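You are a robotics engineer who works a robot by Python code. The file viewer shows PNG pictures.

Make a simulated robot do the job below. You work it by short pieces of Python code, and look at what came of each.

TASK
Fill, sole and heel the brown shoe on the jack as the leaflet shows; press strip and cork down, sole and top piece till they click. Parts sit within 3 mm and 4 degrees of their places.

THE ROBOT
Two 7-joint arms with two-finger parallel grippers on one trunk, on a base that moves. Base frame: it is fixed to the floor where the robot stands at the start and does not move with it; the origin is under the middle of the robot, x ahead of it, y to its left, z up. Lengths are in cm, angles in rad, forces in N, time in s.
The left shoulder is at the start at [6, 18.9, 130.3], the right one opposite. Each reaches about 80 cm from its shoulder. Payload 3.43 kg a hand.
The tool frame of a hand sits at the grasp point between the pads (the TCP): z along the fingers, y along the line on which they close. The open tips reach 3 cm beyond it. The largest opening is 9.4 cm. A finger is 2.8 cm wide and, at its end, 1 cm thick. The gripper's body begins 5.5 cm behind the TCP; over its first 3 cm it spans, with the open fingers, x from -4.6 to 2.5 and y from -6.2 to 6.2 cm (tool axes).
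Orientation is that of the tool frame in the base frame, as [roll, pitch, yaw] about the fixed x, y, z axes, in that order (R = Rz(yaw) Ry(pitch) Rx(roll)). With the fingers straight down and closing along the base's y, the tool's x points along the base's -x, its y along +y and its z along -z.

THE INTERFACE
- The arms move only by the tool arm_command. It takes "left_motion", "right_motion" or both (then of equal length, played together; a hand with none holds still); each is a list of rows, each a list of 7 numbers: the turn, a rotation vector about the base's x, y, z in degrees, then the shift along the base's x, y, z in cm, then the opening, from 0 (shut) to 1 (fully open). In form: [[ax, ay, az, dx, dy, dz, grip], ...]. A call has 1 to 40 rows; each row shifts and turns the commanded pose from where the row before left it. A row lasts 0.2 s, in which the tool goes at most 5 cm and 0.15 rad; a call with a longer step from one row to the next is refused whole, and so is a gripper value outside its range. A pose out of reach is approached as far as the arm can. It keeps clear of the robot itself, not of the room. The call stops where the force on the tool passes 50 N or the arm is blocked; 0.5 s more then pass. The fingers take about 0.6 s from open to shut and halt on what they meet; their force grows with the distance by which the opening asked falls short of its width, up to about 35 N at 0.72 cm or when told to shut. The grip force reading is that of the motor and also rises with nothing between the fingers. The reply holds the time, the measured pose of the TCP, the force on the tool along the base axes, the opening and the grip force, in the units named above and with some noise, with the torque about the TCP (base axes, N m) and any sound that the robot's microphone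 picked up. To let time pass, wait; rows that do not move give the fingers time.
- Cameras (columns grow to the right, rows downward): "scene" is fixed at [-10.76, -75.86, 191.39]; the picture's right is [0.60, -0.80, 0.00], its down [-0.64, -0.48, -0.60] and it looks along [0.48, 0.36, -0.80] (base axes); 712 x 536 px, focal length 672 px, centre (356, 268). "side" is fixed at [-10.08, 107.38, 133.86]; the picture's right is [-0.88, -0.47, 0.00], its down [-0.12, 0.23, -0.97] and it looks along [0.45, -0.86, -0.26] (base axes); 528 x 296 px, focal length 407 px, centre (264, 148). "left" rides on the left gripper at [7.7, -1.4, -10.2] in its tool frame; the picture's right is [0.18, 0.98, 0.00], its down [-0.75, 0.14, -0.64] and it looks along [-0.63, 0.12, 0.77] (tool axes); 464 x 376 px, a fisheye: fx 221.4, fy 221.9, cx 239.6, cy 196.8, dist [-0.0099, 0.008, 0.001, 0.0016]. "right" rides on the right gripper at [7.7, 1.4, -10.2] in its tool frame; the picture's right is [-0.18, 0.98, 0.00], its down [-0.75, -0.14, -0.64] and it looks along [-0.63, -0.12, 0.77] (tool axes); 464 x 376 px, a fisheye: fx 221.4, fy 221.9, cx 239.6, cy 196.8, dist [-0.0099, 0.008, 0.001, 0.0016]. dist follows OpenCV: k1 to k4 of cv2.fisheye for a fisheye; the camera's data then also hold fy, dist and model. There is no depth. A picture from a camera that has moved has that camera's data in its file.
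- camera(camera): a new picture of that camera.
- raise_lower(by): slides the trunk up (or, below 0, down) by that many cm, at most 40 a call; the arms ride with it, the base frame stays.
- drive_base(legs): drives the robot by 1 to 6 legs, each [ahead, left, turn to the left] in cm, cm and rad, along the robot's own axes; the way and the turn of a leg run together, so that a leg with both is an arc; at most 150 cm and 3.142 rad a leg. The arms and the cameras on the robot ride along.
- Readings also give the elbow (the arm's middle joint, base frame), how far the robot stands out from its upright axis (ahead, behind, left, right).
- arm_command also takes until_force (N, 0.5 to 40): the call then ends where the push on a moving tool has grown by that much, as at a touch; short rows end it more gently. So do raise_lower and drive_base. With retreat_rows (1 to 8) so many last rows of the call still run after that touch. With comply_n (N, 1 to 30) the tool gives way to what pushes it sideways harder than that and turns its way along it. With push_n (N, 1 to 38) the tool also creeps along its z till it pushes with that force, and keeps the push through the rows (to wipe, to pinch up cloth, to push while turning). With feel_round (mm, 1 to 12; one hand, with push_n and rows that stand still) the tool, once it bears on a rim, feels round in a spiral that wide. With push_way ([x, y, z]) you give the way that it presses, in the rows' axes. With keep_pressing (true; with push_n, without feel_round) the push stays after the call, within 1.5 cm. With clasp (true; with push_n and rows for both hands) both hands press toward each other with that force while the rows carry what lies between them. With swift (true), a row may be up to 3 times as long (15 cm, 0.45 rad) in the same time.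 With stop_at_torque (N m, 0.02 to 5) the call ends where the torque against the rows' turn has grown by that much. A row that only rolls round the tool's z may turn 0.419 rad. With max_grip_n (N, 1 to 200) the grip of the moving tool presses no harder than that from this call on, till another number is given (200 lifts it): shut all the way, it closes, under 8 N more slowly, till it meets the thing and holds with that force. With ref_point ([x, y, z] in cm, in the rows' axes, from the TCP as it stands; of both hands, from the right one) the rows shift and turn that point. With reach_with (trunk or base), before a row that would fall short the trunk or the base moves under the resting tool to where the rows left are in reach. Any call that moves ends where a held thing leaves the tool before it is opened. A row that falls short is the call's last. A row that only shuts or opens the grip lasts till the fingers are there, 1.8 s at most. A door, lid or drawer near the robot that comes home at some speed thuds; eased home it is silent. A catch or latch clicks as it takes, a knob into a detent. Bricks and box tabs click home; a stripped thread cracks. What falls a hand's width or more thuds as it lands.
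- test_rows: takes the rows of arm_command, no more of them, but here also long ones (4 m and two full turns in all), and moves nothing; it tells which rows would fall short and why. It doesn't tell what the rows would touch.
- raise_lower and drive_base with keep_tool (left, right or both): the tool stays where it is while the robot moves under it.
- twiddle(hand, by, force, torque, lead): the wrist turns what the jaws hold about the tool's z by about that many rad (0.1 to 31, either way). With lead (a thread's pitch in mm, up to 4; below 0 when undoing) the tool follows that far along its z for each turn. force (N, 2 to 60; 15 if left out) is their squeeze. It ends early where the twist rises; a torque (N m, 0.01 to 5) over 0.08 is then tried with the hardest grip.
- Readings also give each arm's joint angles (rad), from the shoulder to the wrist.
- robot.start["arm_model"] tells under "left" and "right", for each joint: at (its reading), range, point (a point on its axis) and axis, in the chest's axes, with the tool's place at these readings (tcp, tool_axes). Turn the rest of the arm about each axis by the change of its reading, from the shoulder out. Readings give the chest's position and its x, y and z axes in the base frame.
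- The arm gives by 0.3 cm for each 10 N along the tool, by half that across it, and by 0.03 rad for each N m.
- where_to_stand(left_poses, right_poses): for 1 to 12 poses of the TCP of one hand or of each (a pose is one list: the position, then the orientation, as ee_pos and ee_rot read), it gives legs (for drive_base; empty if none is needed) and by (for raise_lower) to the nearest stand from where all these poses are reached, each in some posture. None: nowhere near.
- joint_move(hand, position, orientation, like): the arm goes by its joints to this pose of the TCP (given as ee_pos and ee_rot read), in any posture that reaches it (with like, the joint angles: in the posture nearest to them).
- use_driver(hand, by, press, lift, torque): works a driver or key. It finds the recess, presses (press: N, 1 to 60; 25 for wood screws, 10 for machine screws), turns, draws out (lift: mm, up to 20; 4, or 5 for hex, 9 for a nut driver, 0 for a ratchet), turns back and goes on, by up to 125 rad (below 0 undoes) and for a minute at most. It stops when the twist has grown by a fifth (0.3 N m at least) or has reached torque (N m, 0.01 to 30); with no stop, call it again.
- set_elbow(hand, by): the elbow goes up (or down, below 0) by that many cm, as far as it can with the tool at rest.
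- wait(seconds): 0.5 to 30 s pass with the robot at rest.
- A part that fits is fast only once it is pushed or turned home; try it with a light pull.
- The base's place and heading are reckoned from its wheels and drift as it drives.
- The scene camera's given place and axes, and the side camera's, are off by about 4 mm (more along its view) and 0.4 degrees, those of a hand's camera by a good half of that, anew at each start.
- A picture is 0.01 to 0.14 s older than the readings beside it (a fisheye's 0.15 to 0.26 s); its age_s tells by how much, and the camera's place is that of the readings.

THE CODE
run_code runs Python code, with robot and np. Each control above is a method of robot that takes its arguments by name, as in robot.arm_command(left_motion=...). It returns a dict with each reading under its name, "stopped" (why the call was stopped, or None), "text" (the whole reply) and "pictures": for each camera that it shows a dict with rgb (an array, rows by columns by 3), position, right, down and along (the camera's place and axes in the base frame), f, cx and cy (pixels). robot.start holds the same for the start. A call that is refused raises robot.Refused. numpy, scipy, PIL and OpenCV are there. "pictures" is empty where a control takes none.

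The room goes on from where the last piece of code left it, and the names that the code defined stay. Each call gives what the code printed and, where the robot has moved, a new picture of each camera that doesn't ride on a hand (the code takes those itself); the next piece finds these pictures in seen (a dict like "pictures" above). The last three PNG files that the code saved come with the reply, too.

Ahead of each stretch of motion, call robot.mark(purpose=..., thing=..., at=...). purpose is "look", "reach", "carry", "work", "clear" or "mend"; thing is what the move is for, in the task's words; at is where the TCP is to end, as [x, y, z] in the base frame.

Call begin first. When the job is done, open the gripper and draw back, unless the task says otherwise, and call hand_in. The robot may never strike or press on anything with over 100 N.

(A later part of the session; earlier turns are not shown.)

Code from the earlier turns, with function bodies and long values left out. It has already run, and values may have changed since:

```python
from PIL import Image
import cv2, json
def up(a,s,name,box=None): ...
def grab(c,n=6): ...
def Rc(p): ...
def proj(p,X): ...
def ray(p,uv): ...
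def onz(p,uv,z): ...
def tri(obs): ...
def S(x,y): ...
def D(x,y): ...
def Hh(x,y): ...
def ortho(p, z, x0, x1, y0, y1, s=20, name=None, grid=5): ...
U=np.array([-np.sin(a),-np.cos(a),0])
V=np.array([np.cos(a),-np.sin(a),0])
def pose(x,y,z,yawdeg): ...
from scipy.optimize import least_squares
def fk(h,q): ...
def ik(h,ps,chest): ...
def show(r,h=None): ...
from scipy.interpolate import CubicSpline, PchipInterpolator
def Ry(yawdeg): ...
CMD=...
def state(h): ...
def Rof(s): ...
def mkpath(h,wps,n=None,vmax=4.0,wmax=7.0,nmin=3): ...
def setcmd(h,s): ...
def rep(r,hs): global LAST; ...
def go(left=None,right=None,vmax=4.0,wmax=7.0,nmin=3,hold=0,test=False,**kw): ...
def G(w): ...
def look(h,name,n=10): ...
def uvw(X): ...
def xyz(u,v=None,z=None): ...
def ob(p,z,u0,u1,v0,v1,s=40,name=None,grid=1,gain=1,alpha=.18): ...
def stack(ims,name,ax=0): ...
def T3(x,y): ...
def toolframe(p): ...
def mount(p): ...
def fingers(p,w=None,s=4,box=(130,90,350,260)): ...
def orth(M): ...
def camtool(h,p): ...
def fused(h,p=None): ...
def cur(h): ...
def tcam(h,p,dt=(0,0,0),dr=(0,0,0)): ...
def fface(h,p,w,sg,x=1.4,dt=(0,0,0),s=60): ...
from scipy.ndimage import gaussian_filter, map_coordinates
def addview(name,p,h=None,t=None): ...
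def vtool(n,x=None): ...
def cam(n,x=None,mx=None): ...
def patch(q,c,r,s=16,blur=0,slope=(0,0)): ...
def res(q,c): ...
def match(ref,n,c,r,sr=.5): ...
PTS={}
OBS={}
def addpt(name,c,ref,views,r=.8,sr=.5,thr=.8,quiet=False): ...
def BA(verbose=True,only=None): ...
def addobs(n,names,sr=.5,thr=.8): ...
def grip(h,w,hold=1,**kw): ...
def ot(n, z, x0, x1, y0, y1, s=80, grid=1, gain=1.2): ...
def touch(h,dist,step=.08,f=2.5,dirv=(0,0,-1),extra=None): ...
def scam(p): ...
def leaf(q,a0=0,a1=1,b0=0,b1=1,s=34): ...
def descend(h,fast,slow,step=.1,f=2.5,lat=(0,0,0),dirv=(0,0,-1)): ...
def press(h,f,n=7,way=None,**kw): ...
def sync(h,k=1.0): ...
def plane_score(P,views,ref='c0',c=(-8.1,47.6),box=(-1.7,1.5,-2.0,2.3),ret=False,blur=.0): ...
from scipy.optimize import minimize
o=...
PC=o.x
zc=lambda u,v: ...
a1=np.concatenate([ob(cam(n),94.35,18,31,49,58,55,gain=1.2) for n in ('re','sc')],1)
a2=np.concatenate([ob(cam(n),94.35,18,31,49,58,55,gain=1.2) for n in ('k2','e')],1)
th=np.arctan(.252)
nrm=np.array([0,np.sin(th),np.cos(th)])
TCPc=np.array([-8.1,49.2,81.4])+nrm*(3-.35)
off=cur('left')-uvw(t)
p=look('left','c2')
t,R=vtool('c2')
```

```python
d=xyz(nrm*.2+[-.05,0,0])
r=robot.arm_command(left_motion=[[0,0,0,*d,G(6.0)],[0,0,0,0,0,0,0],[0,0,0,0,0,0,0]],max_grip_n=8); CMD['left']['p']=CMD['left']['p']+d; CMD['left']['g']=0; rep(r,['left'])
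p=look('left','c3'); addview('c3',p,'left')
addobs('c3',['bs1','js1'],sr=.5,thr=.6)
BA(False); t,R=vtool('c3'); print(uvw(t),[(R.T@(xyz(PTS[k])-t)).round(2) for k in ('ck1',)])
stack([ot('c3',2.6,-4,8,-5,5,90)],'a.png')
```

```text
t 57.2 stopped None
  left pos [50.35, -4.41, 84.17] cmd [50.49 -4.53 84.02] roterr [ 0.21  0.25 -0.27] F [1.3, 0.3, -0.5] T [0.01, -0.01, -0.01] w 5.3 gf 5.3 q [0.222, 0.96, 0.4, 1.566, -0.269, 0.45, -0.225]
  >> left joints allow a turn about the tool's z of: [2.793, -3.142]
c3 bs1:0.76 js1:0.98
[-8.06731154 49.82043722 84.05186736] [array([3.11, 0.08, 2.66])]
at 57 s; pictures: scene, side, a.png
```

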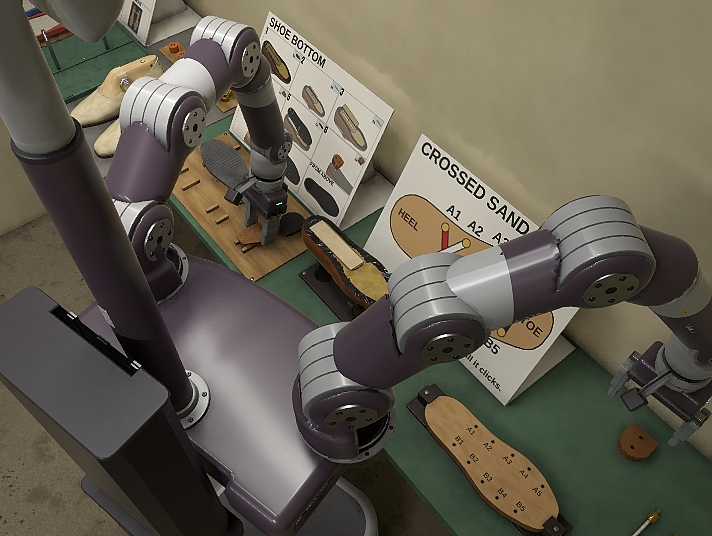

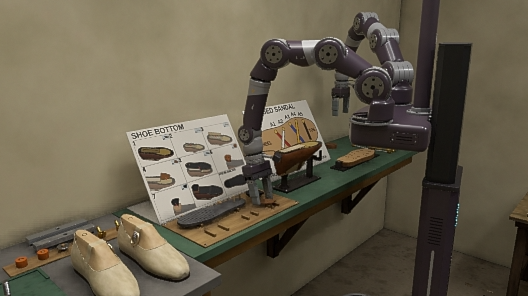

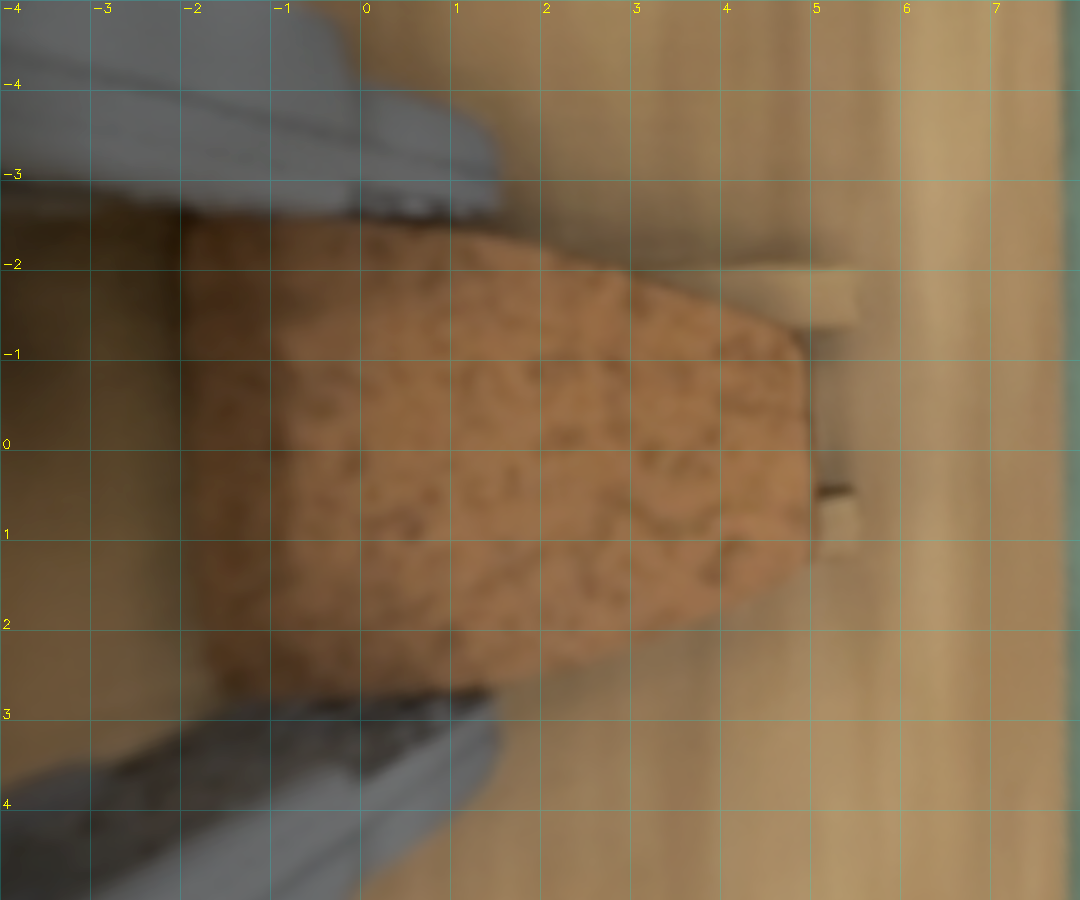

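```python
robot.mark(purpose='carry',thing='cork to the hollow in the forepart',at=xyz(22.6,53.5,97.5).round(1).tolist())
c=cur('left')
r=go([dict(p=xyz(c+[0,.3,2.5])),dict(p=xyz(-7.5,51,94),yaw=180,tilt=-7*U),dict(p=xyz(-2,52.2,102),yaw=208,tilt=-2*U),dict(p=xyz(8,53.2,103.5),yaw=236,tilt=0*U),dict(p=xyz(16.5,53.4,103),yaw=253.4)],vmax=3.2,wmax=6)
p=look('left','c4'); addview('c4',p,'left')
addobs('c4',['notchF','notchN'],sr=.5,thr=.7); addobs('c4',['toeF','toeN'],sr=.5,thr=.7)
BA(only=['c4']); t,R=vtool('c4'); print(uvw(t),cur('left'))
stack([ot('c4',2.62,-4,9,-4,4,80),ob(cam('c4'),94.4,17,30,49.5,57.5,80)],'a.png'); up(p['rgb'],3,'b.png')
```

```text
t 61.8 stopped None
  left pos [47.64, -29.37, 103.03] cmd [ 47.67 -29.18 103.  ] roterr [0.06 0.2  0.03] F [0.2, 0.3, -0.2] T [-0.03, 0.0, -0.04] w 5.3 gf 4.9 q [-0.464, 0.312, 0.368, 1.977, 0.002, 0.485, 1.737]
  >> left joints allow a turn about the tool's z of: [4.712, -1.222]
c4 notchF:0.70X notchN:0.66X
c4 toeF:0.85 toeN:0.67X
mount {'left': array([-0.04, -0.04, -0.  , -0.25, -0.02,  0.03]), 'right': array([-0.08, -0.08,  0.19, -0.2 , -0.52,  0.03])}
{'c4': (0.37, [0.01, 0.16, -0.03, 0.04, -0.0, -0.0])}
toeF [27.81 54.64 94.44] +- 0.13 n 6 maxres (0.9, 'e')
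[ 16.47080037  53.38024315 102.94788894] [ 16.5  53.4 103. ]
at 62 s; pictures: scene, side, a.png, b.png
```

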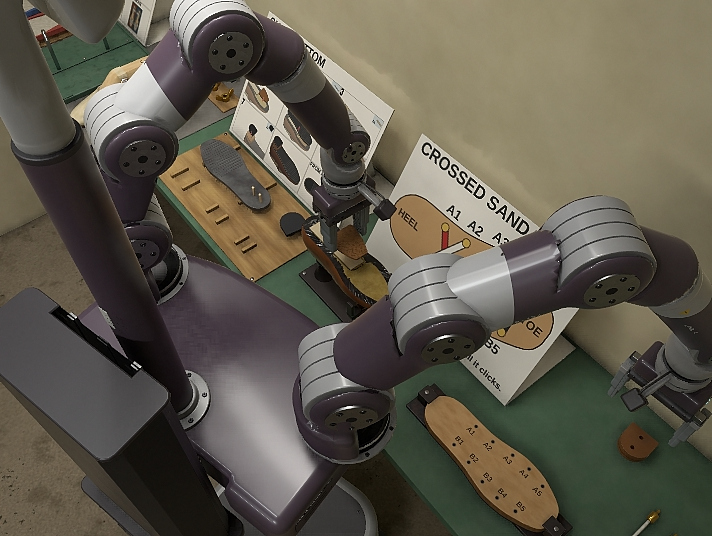

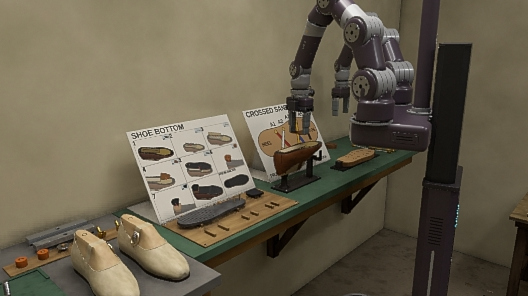

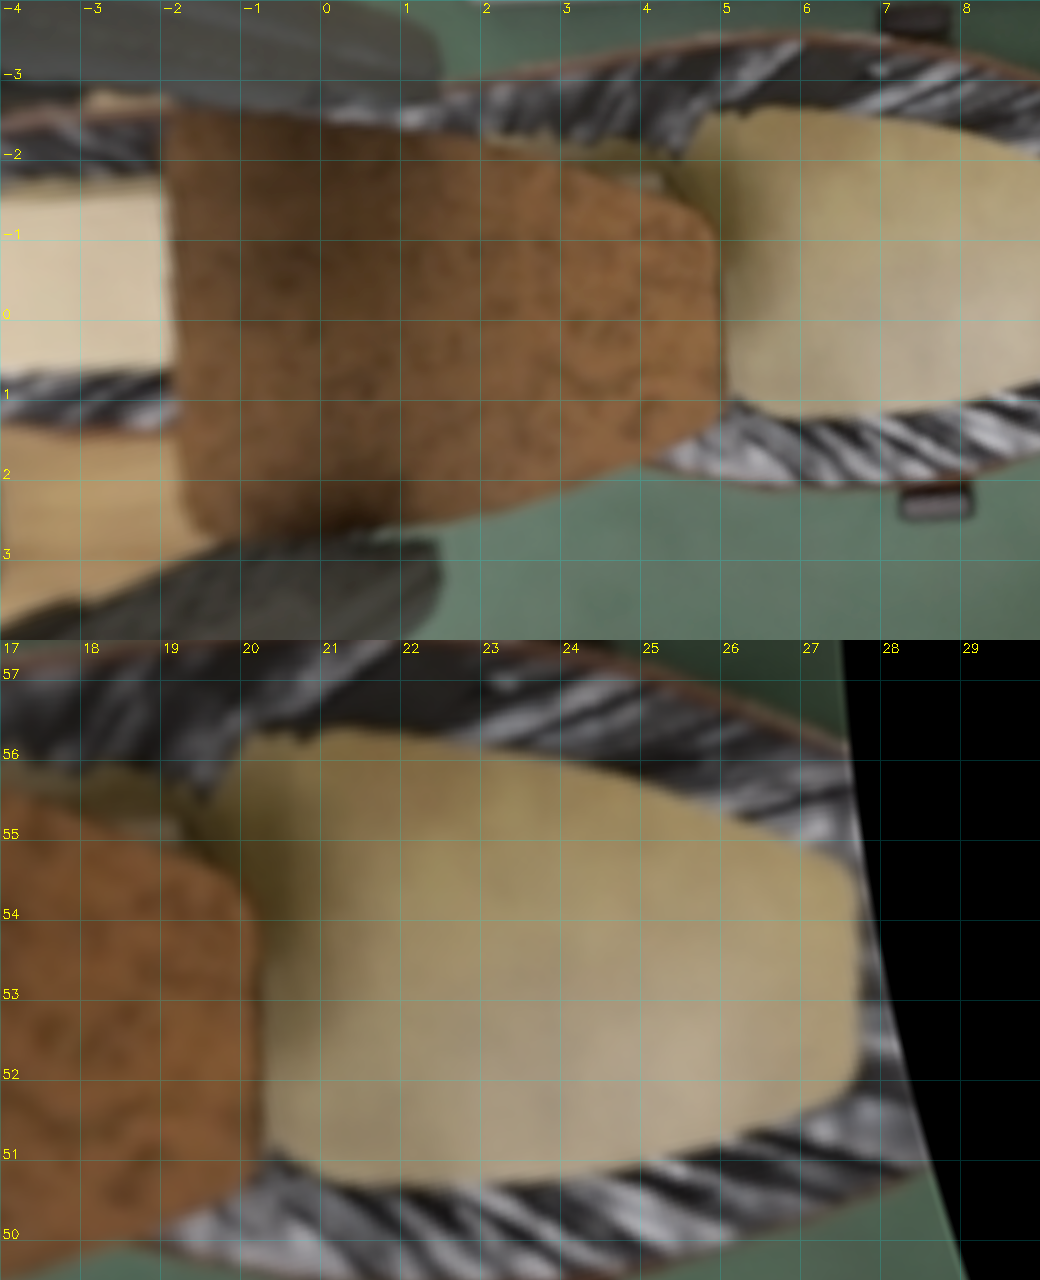

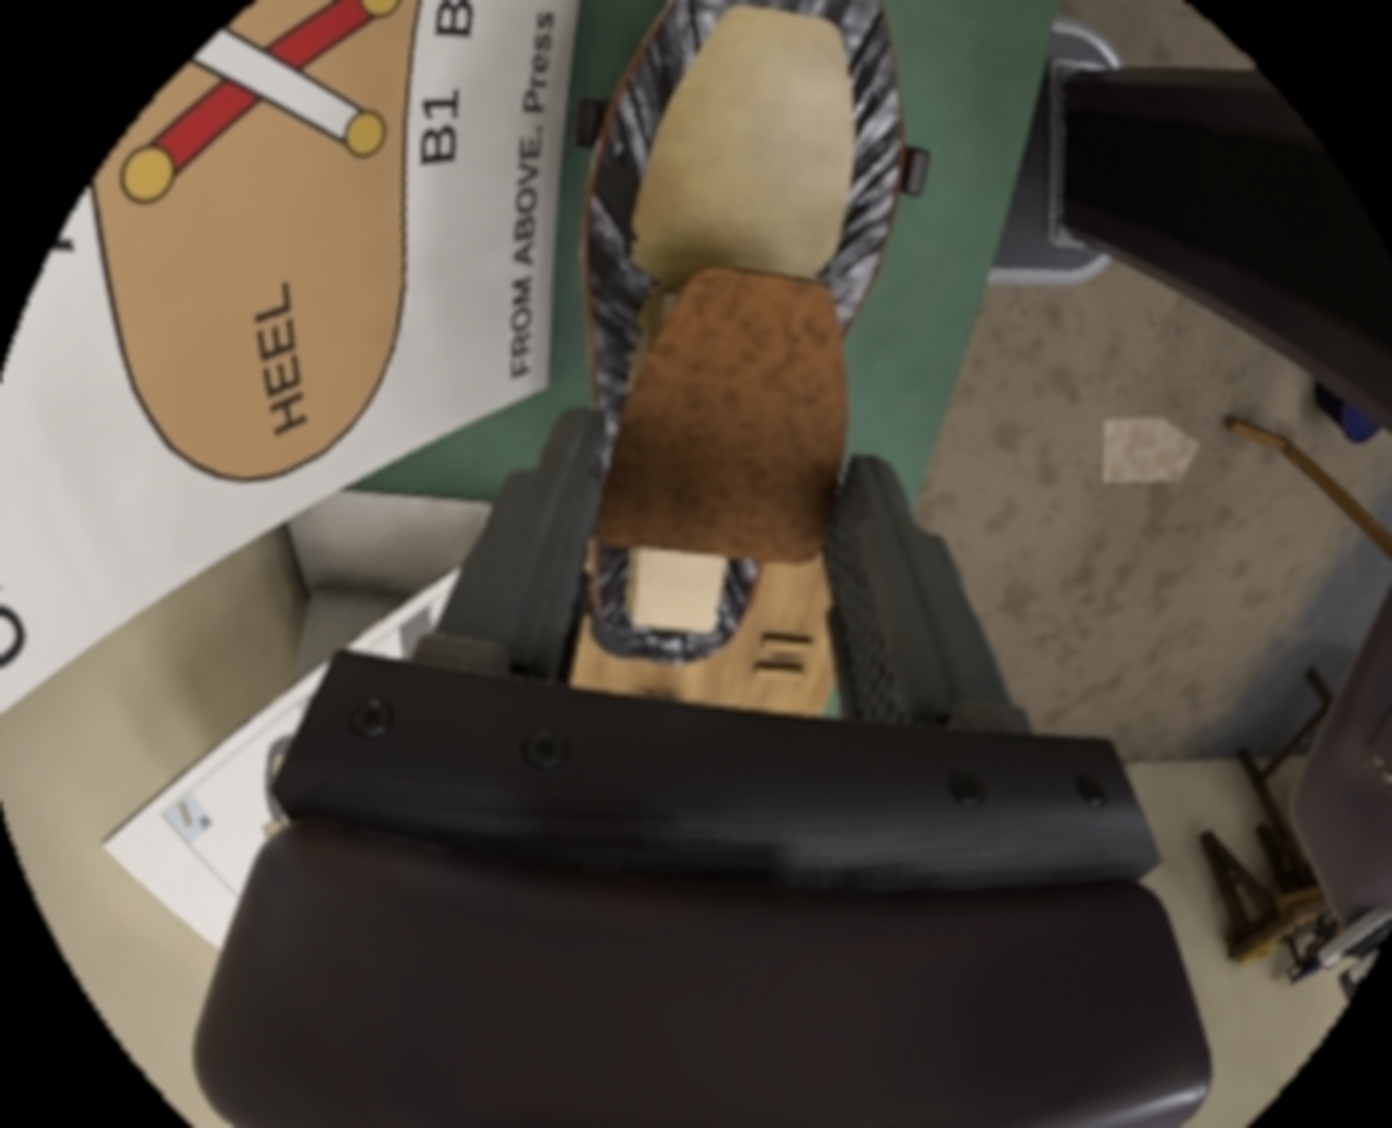

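```python
from scipy.interpolate import splprep, splev
def resample(P,step=.15,k=1):
    P=np.array(P,float); d=np.r_[0,np.cumsum(np.linalg.norm(np.diff(P,axis=0),axis=1))]
    tt=np.arange(0,d[-1],step); f=CubicSpline(d,P) if k==3 else (lambda x: np.stack([np.interp(x,d,P[:,0]),np.interp(x,d,P[:,1])],1))
    Q=f(tt); T=np.gradient(Q,axis=0); T/=np.linalg.norm(T,axis=1)[:,None]; return Q,np.stack([T[:,1],-T[:,0]],1)
def edges(q,to3,P,feat,rng=.3,step=.15,k=1,sign=0):
    Q,N=resample(P,step,k); ss=np.arange(-rng,rng+1e-6,.01); T=np.stack([-N[:,1],N[:,0]],1); acc=0
    F=feat(q['rgb'].astype(np.float32)).astype(np.float32)
    for o in (-.06,0,.06):
        A=Q[:,None]+N[:,None]*ss[None,:,None]+T[:,None]*o; uv=proj(q,to3(A[...,0],A[...,1]))
        acc=acc+map_coordinates(F,[uv[...,1],uv[...,0]],order=3,mode='nearest')
    g=np.gradient(gaussian_filter(acc,(0,3)),axis=1); g=np.abs(g) if sign==0 else g*sign
    i=g[:,2:-2].argmax(1)+2; ok=(i>3)&(i<len(ss)-4)
    return (Q+N*ss[i][:,None])[ok]
def tool3(n,z):
    t,R=vtool(n); return lambda x,y: t+np.stack([x,y,z(x,y) if callable(z) else np.full_like(x,z)],-1)@R.T
def bench3(z): return lambda u,v: xyz(u,v,z(u,v) if callable(z) else np.full_like(u,z))
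red=lambda a:(a[...,0]-a[...,1])/(a.sum(-1)+30)
yel=lambda a:(a[...,0]+a[...,1])/2-a[...,2]
ck=[edges(cam('c4'),tool3('c4',2.62),P,red,.2) for P in ([(-1.2,-2.62),(0,-2.58),(1,-2.47),(2,-2.25),(3,-1.92),(4.5,-1.4)],[(4.98,-.9),(5.07,.9)],[(4.7,1.4),(4,1.78),(3,2.18),(2,2.45),(1,2.65),(0,2.78),(-1,2.78)],[(-1.78,2),(-1.98,-2.2)])]
cav=[edges(cam('c4'),bench3(94.45),P,yel,.2) for P in ([(21.3,56.4),(22,56.35),(23,56.22),(24,56.0),(25,55.7),(26,55.3),(27.2,54.85)],[(27.72,54.3),(27.72,52.3)],[(27.2,51.7),(26,51.27),(25,51.0),(24,50.8),(23,50.7),(21.5,50.68)])]
from scipy.spatial import cKDTree
def dense(Ps,k=4):
    Qs=[];Ns=[]
    for P in Ps:
        d=np.r_[0,np.cumsum(np.linalg.norm(np.diff(P,axis=0),axis=1))]; deg=min(k,1 if d[-1]<2.5 else k)
        tt=np.linspace(0,d[-1],200); Q=np.stack([np.polyval(np.polyfit(d,P[:,j],deg),tt) for j in (0,1)],1); T=np.gradient(Q,axis=0); T/=np.linalg.norm(T,axis=1)[:,None]
        Qs.append(Q); Ns.append(np.stack([-T[:,1],T[:,0]],1))
    return np.concatenate(Qs),np.concatenate(Ns)
def rot2(a): a=np.radians(a); return np.array([[np.cos(a),-np.sin(a)],[np.sin(a),np.cos(a)]])
CQ,CN=dense(cav); tr=cKDTree(CQ)
CK=np.concatenate(ck[:3])*[1,-1]
def f(x):
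    A=CK@rot2(x[2]).T+x[:2]; d,i=tr.query(A); return ((A-CQ[i])*CN[i]).sum(1)+x[3]
o=least_squares(f,[22.6,53.5,-2.3,.12],loss='soft_l1',f_scale=.03); print(o.x,np.std(f(o.x)))
t,R=vtool('c4'); print('tool yaw rel',np.degrees(np.arctan2(R[:,0]@V,R[:,0]@U)), 'rear edge u',(ck[3]*[1,-1]@rot2(o.x[2]).T+o.x[:2])[[0,-1]])
CKFIT=o.x
im=ob(cam('c4'),94.45,19,29,49.5,57.5,120)
for A in (np.concatenate(ck)*[1,-1])@rot2(o.x[2]).T+o.x[:2]: cv2.circle(im,(int((A[0]-19)*120),int((57.5-A[1])*120)),2,(255,0,0),-1)
for A in np.concatenate(cav): cv2.circle(im,(int((A[0]-19)*120),int((57.5-A[1])*120)),2,(0,0,255),-1)
Image.fromarray(im).save('a.png')
```

```text
[22.49501952 53.53301645 -3.43789498  0.17835424] 0.03780299199939408
tool yaw rel -2.3079123926556155 rear edge u [[20.67828348 51.64236268]
 [20.56045708 55.84415003]]
at 62 s; pictures: a.png
```

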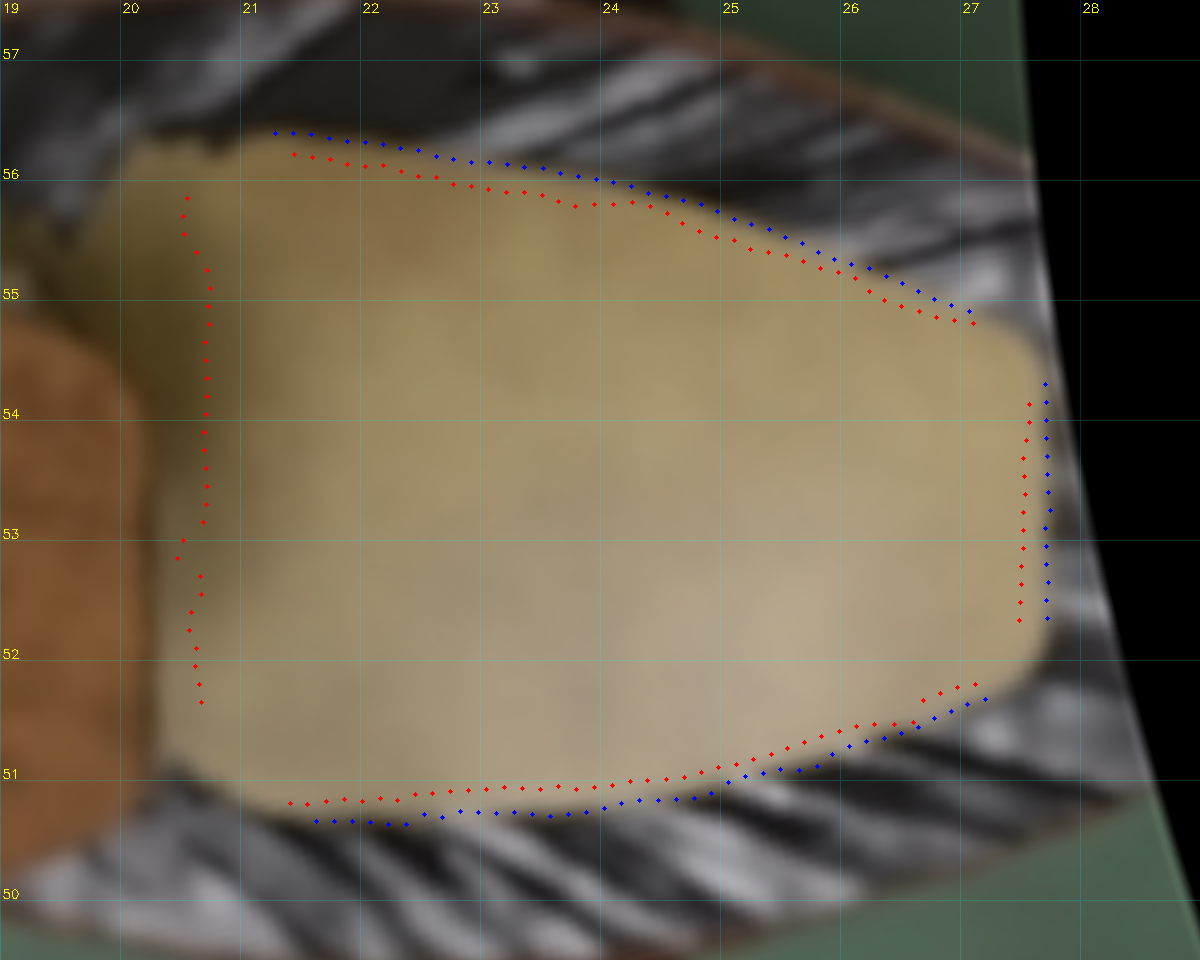

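```python
off=cur('left')-uvw(t)
r=go([dict(p=xyz(np.array([22.0,53.5,100.3])+off),yaw=252.8),dict(p=xyz(np.array([22.55,53.53,98.3])+off),yaw=252.7)],vmax=2.2)
p=look('left','c5'); addview('c5',p,'left')
addobs('c5',['toeF','toeN'],sr=.4,thr=.75)
t,R=vtool('c5'); print(uvw(t),cur('left'))
def overlay(im,pts,u0,v1,s,col=(255,0,0),r=2):
    for A in pts: cv2.circle(im,(int(round((A[0]-u0)*s)),int(round((v1-A[1])*s))),r,col,-1)
    return im
def toolpts(n,P,z):
    t,R=vtool(n); return uvw(t+np.c_[P,np.full(len(P),z)]@R.T)
im=ob(cam('c5'),94.45,18,32,49,58,90); overlay(im,toolpts('c5',np.concatenate(ck),2.62),18,58,90); overlay(im,np.concatenate(cav),18,58,90,(0,0,255)); Image.fromarray(im).save('a.png')
```

```text
t 63.1 stopped None
  left pos [46.04, -35.16, 98.39] cmd [ 46.31 -35.11  98.35] roterr [-0.17  0.02  0.1 ] F [0.5, -0.5, 0.0] T [0.01, 0.0, -0.01] w 5.3 gf 5.2 q [-0.637, 0.454, 0.414, 1.883, 0.003, 0.386, 1.897]
  >> left joints allow a turn about the tool's z of: [4.887, -1.047]
c5 toeF:0.18X toeN:0.60X
[22.67789828 53.27935731 98.39904984] [22.57919963 53.54975685 98.35211106]
at 63 s; pictures: scene, side, a.png
```

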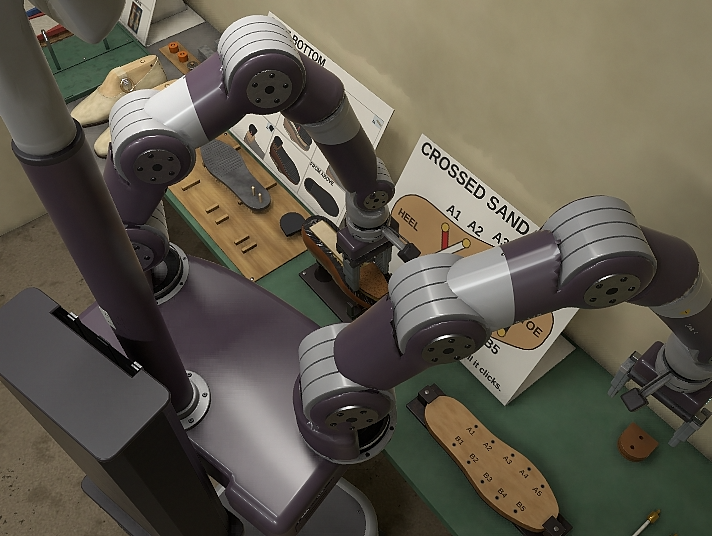

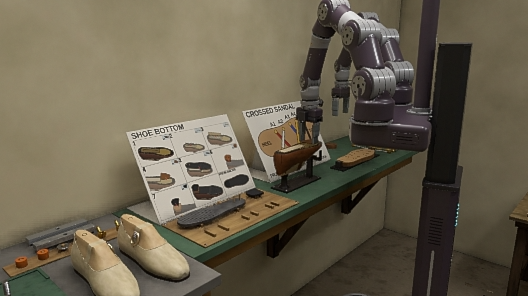

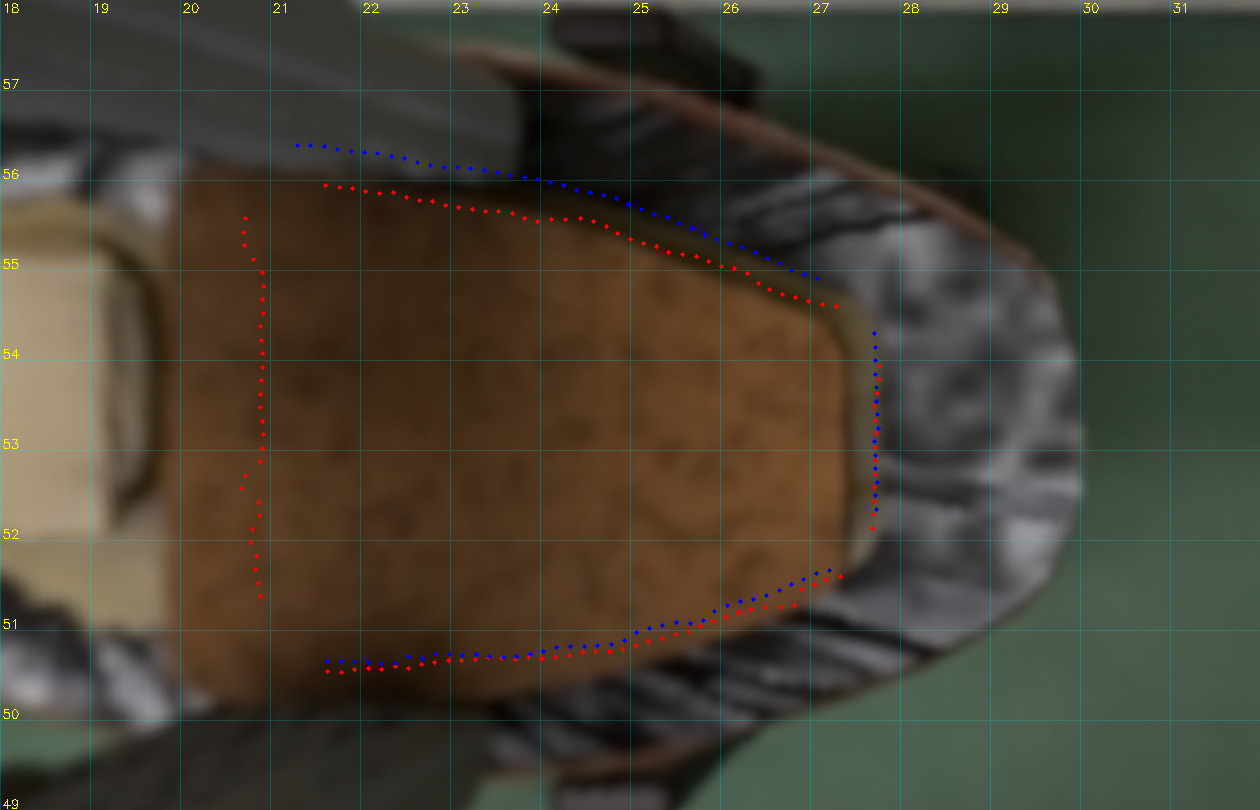

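```python
r=descend('left',.5,1.0,step=.1,f=2.5,lat=xyz(-.12,.21,0))
p=look('left','c6'); addview('c6',p,'left')
t,R=vtool('c6'); print(uvw(t),cur('left'))
im=ob(cam('c6'),94.45,18,32,49,58,90,gain=1.3); overlay(im,toolpts('c6',np.concatenate(ck),2.62),18,58,90); overlay(im,np.concatenate(cav),18,58,90,(0,0,255)); Image.fromarray(im).save('a.png')
```

```text
t 65.2 stopped stopped in row 8 (left hand): the force on the tool changed by as much as was asked; the commanded pose now lies on the row's line, as far along as the tool got
  left pos [46.47, -35.17, 97.49] cmd [ 46.55 -35.04  97.49] roterr [-0.17  0.02  0.1 ] F [-0.9, -0.7, -1.7] T [0.0, 0.01, 0.01] w 5.3 gf 5.4 q [-0.628, 0.48, 0.421, 1.864, 0.007, 0.372, 1.885]
  >> left joints allow a turn about the tool's z of: [4.887, -1.047]
  >> stopped in row 8 (left hand): the force on the tool changed by as much as was asked; the commanded pose now lies on the row's line, as far along as the tool got
[22.50585798 53.69229686 97.50602142] [22.45919963 53.75975685 97.49      ]
at 65 s; pictures: scene, side, a.png
```

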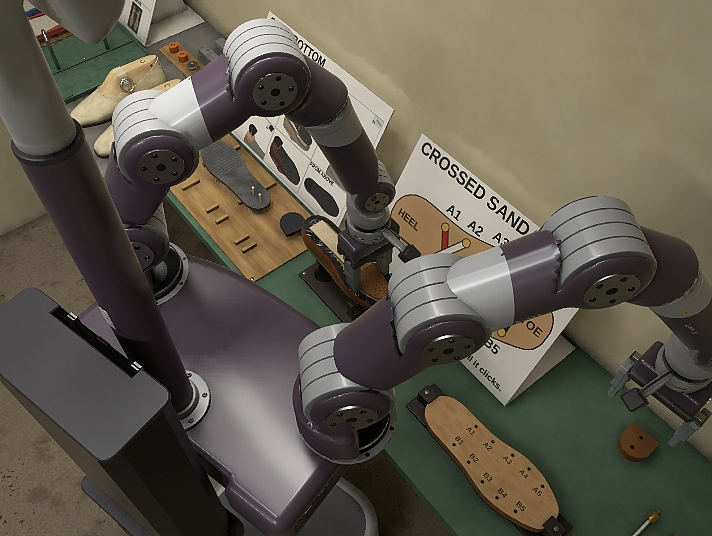

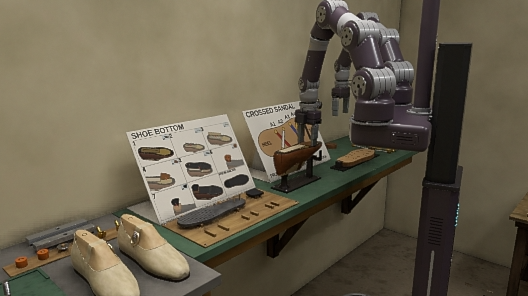

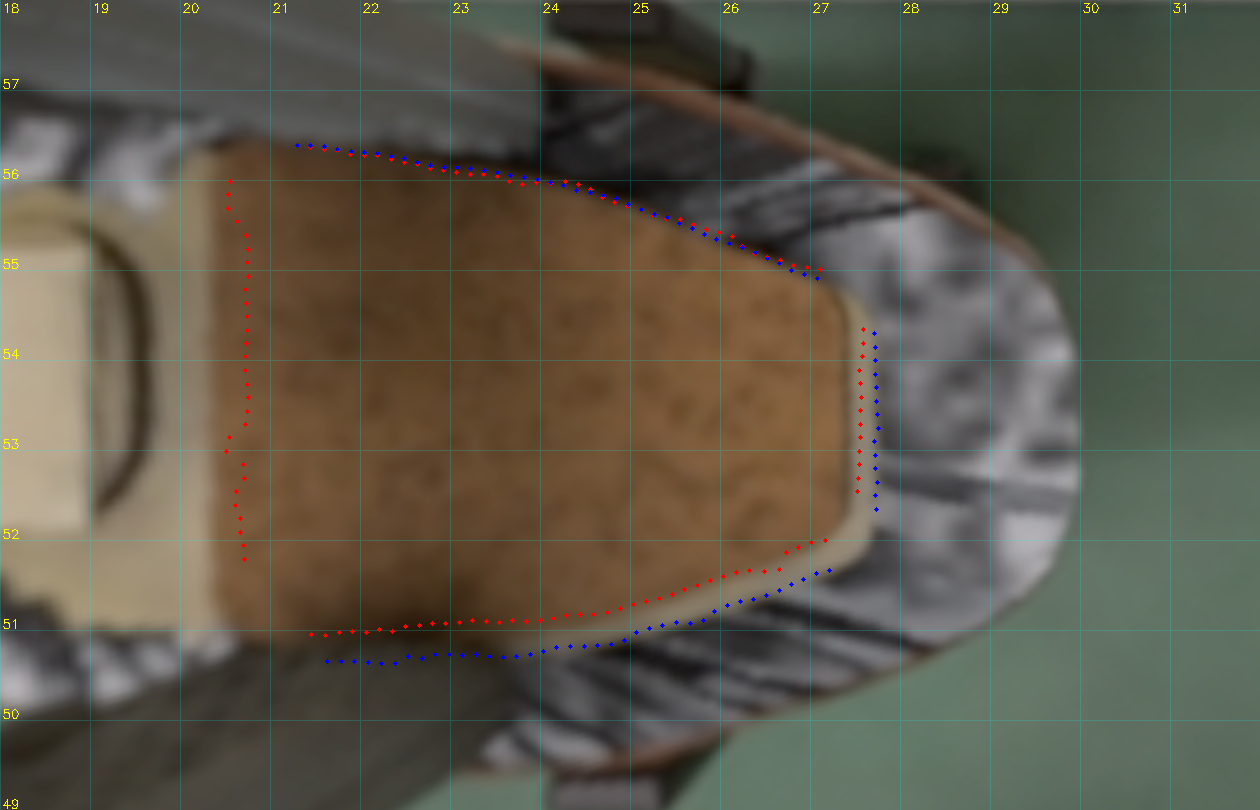

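```python
r=go([dict(d=xyz(.04,-.16,0))],nmin=2)
p=look('left','c7'); addview('c7',p,'left')
t,R=vtool('c7'); print(uvw(t),cur('left'))
im=ob(cam('c7'),94.45,18,32,49,58,90,gain=1.3); overlay(im,toolpts('c7',np.concatenate(ck),2.62),18,58,90); overlay(im,np.concatenate(cav),18,58,90,(0,0,255)); Image.fromarray(im).save('a.png')
```

```text
t 65.9 stopped None
  left pos [46.26, -35.2, 97.56] cmd [ 46.38 -35.04  97.49] roterr [-0.19 -0.04  0.1 ] F [0.4, -0.1, -0.1] T [-0.03, 0.03, 0.0] w 5.3 gf 4.8 q [-0.634, 0.475, 0.424, 1.871, 0.003, 0.367, 1.894]
  >> left joints allow a turn about the tool's z of: [4.887, -1.047]
[22.68187529 53.47540963 97.49108769] [22.49919963 53.59975685 97.49      ]
at 66 s; pictures: scene, side, a.png
```

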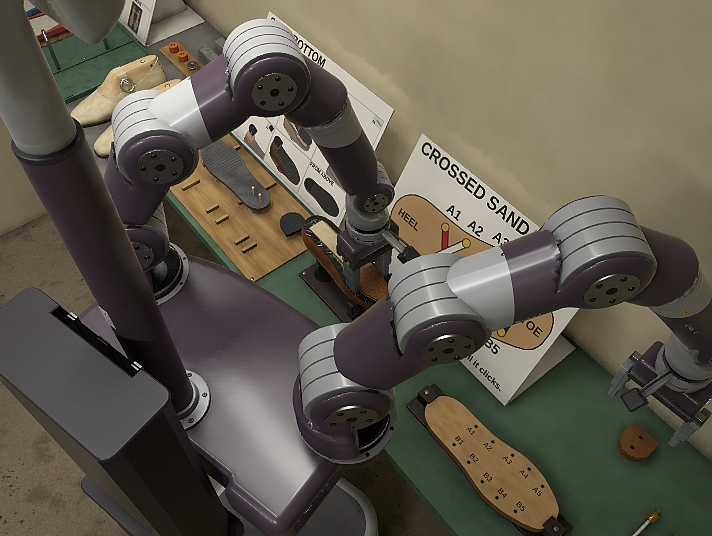

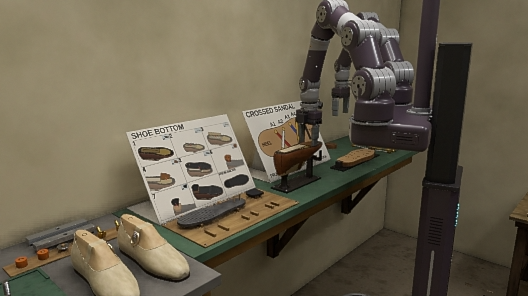

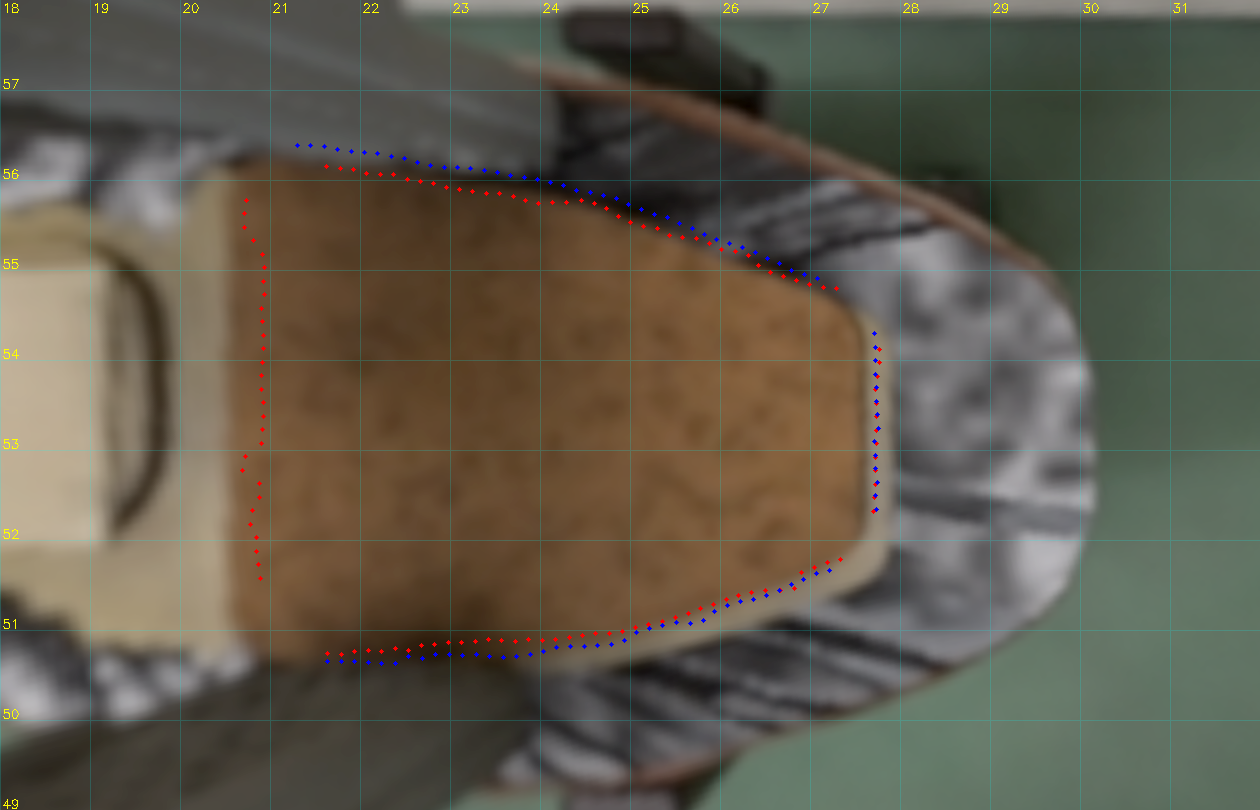

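```python
r=go([dict(d=xyz(0,-.15,0.02))],nmin=2)
p=look('left','c8'); addview('c8',p,'left')
def cmpshift(na,nb,c,r=1.2):
    uv,s_=match(na,nb,np.array(c,float),r,.6); d=uvw(onz(cam(nb),uv,c[2]))-c
    return (uvw(vtool(nb)[0])-d-uvw(vtool(na)[0])).round(2),round(float(s_),2)
print('moves rel c6',cmpshift('c6','c7',(29,52.8,94.45),.9),cmpshift('c6','c8',(29,52.8,94.45),.9))
t,R=vtool('c8'); print(uvw(t),cur('left'))
im=ob(cam('c8'),94.45,18,32,49,58,90,gain=1.3); overlay(im,toolpts('c8',np.concatenate(ck),2.62),18,58,90); Image.fromarray(im).save('a.png')
```

```text
t 66.6 stopped None
  left pos [46.08, -35.25, 97.53] cmd [ 46.24 -35.    97.51] roterr [-0.17  0.02  0.1 ] F [-0.3, 0.1, 0.4] T [-0.03, 0.05, -0.02] w 5.3 gf 5.4 q [-0.632, 0.471, 0.424, 1.876, 0.005, 0.365, 1.89]
  >> left joints allow a turn about the tool's z of: [4.887, -1.047]
moves rel c6 (array([ 0.  ,  0.  , -0.01]), 0.99) (array([ 0.05, -0.19,  0.04]), 0.98)
[22.63031465 53.38759024 97.54402173] [22.49919963 53.44975685 97.51      ]
at 67 s; pictures: scene, side, a.png
```

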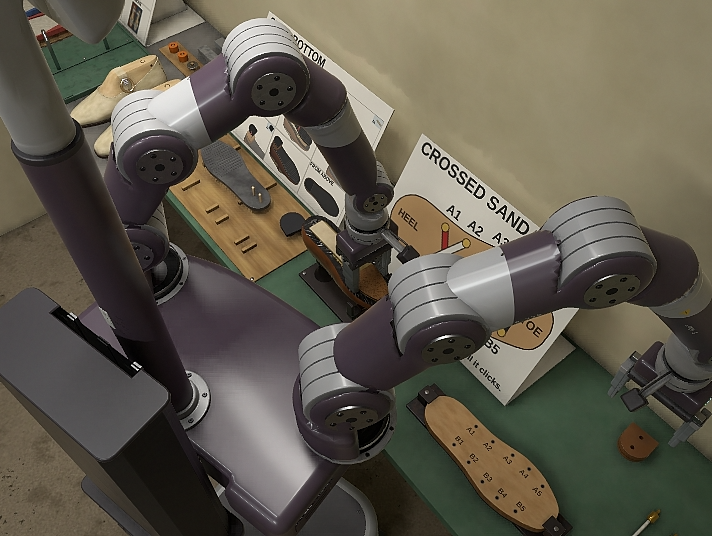

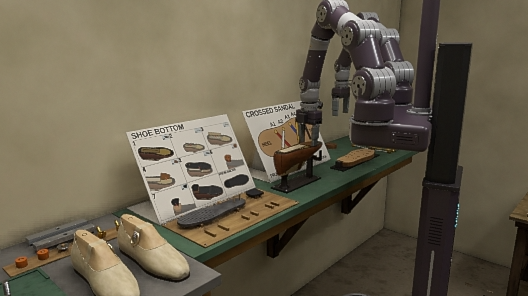

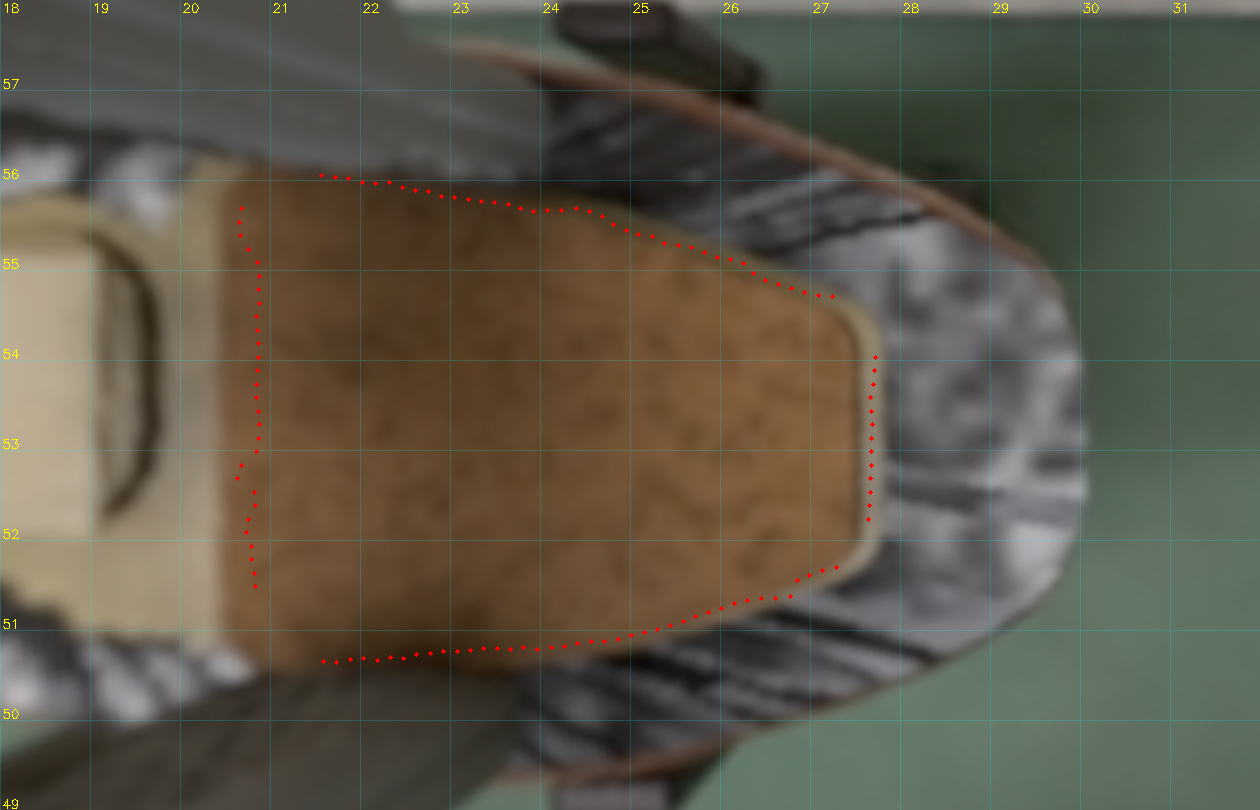

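```python
robot.mark(purpose='work',thing='press the cork down',at=xyz(23.9,53.45,97.7).round(1).tolist())
rows=[[0,0,0,0,0,0,G(5.9)],[0,0,0,0,0,.5,G(5.9)],[0,0,0,*xyz(.5,0,.7),G(5.9)],[0,0,0,*xyz(.8,0,.3),G(5.9)]]
r=robot.arm_command(left_motion=rows,max_grip_n=20); CMD['left']['p']=CMD['left']['p']+xyz(1.3,0,1.5); CMD['left']['g']=G(5.9); rep(r,['left'])
p=look('left','c9'); addview('c9',p,'left')
t,R=vtool('c9'); print(uvw(t),cur('left'))
im=ob(cam('c9'),94.55,17,32,49,58,90,gain=1.3); Image.fromarray(im).save('a.png')
```

```text
t 68.1 stopped None
  left pos [45.91, -36.58, 99.07] cmd [ 45.92 -36.26  99.01] roterr [-0.17  0.02  0.1 ] F [0.6, -0.5, -0.1] T [-0.04, 0.02, 0.01] w 5.9 gf 0.0 q [-0.667, 0.456, 0.398, 1.861, 0.002, 0.424, 1.929]
  >> left joints allow a turn about the tool's z of: [4.887, -1.047]
[24.04815648 53.56359416 99.09090395] [23.79919963 53.44975685 99.01      ]
at 68 s; pictures: scene, side, a.png
```

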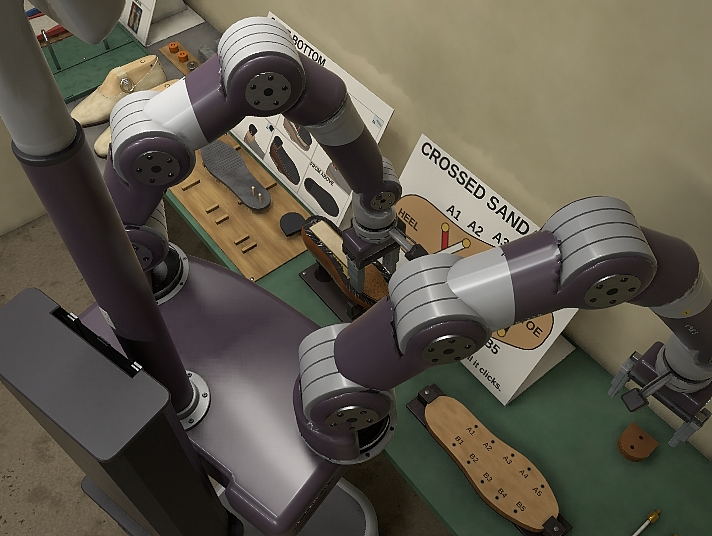

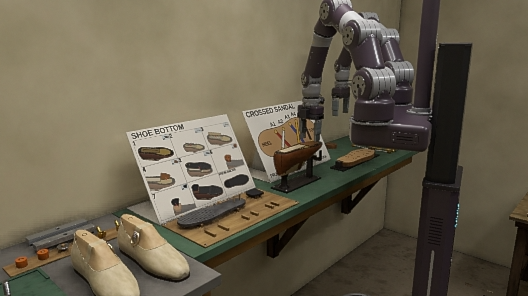

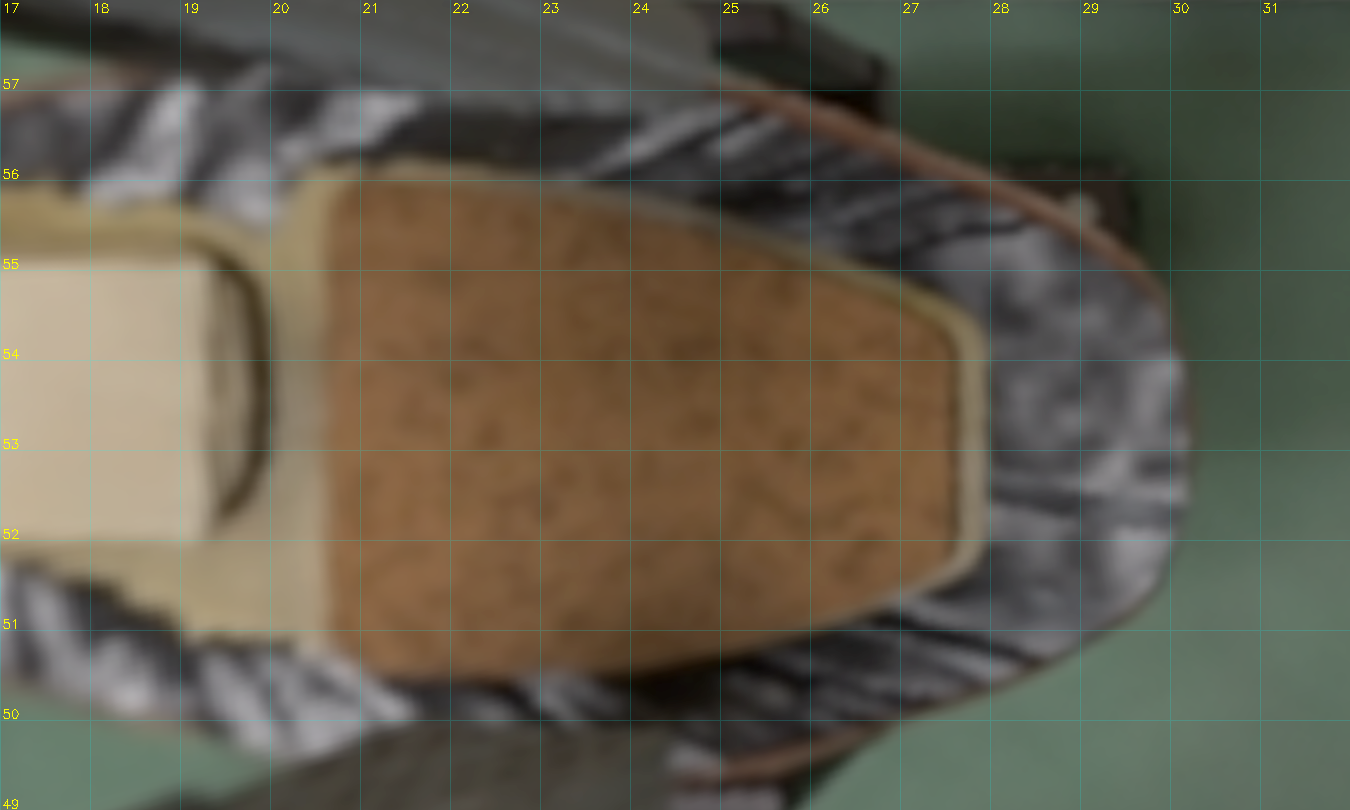

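```python
r=robot.arm_command(left_motion=[[0,0,0,0,0,0,0]],max_grip_n=20); CMD['left']['g']=0; rep(r,['left'])
r=descend('left',.8,1.0,step=.12,f=4,lat=xyz(-.1,0,0))
r=press('left',30,n=10)
```

```text
t 70.8 stopped None
  left pos [45.91, -36.54, 99.04] cmd [ 45.92 -36.26  99.01] roterr [0.13 0.23 0.1 ] F [0.4, -0.6, -0.1] T [-0.01, -0.04, 0.02] w 0.03 gf 0.0 q [-0.667, 0.457, 0.396, 1.857, 0.002, 0.433, 1.927]
  >> left joints allow a turn about the tool's z of: [4.887, -1.047]
t 73.0 stopped stopped in row 8 (left hand): the force on the tool changed by as much as was asked; the commanded pose now lies on the row's line, as far along as the tool got
  left pos [45.91, -36.23, 97.84] cmd [ 45.94 -36.17  97.84] roterr [0.13 0.23 0.1 ] F [-0.6, 0.1, -0.3] T [0.02, 0.02, 0.0] w 0.03 gf 0.0 q [-0.663, 0.48, 0.414, 1.854, 0.003, 0.396, 1.923]
  >> left joints allow a turn about the tool's z of: [4.887, -1.047]
  >> stopped in row 8 (left hand): the force on the tool changed by as much as was asked; the commanded pose now lies on the row's line, as far along as the tool got
t 75.2 stopped None
  left pos [45.9, -36.24, 97.79] cmd [ 45.94 -36.17  97.84] roterr [-0.01 -0.03  0.04] F [-1.0, 3.3, 30.2] T [0.08, 0.05, 0.0] w 0.03 gf 0.1 q [-0.661, 0.485, 0.415, 1.848, 0.0, 0.391, 1.925]
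  >> left joints allow a turn about the tool's z of: [4.887, -1.047]
at 75 s; pictures: scene, side
```

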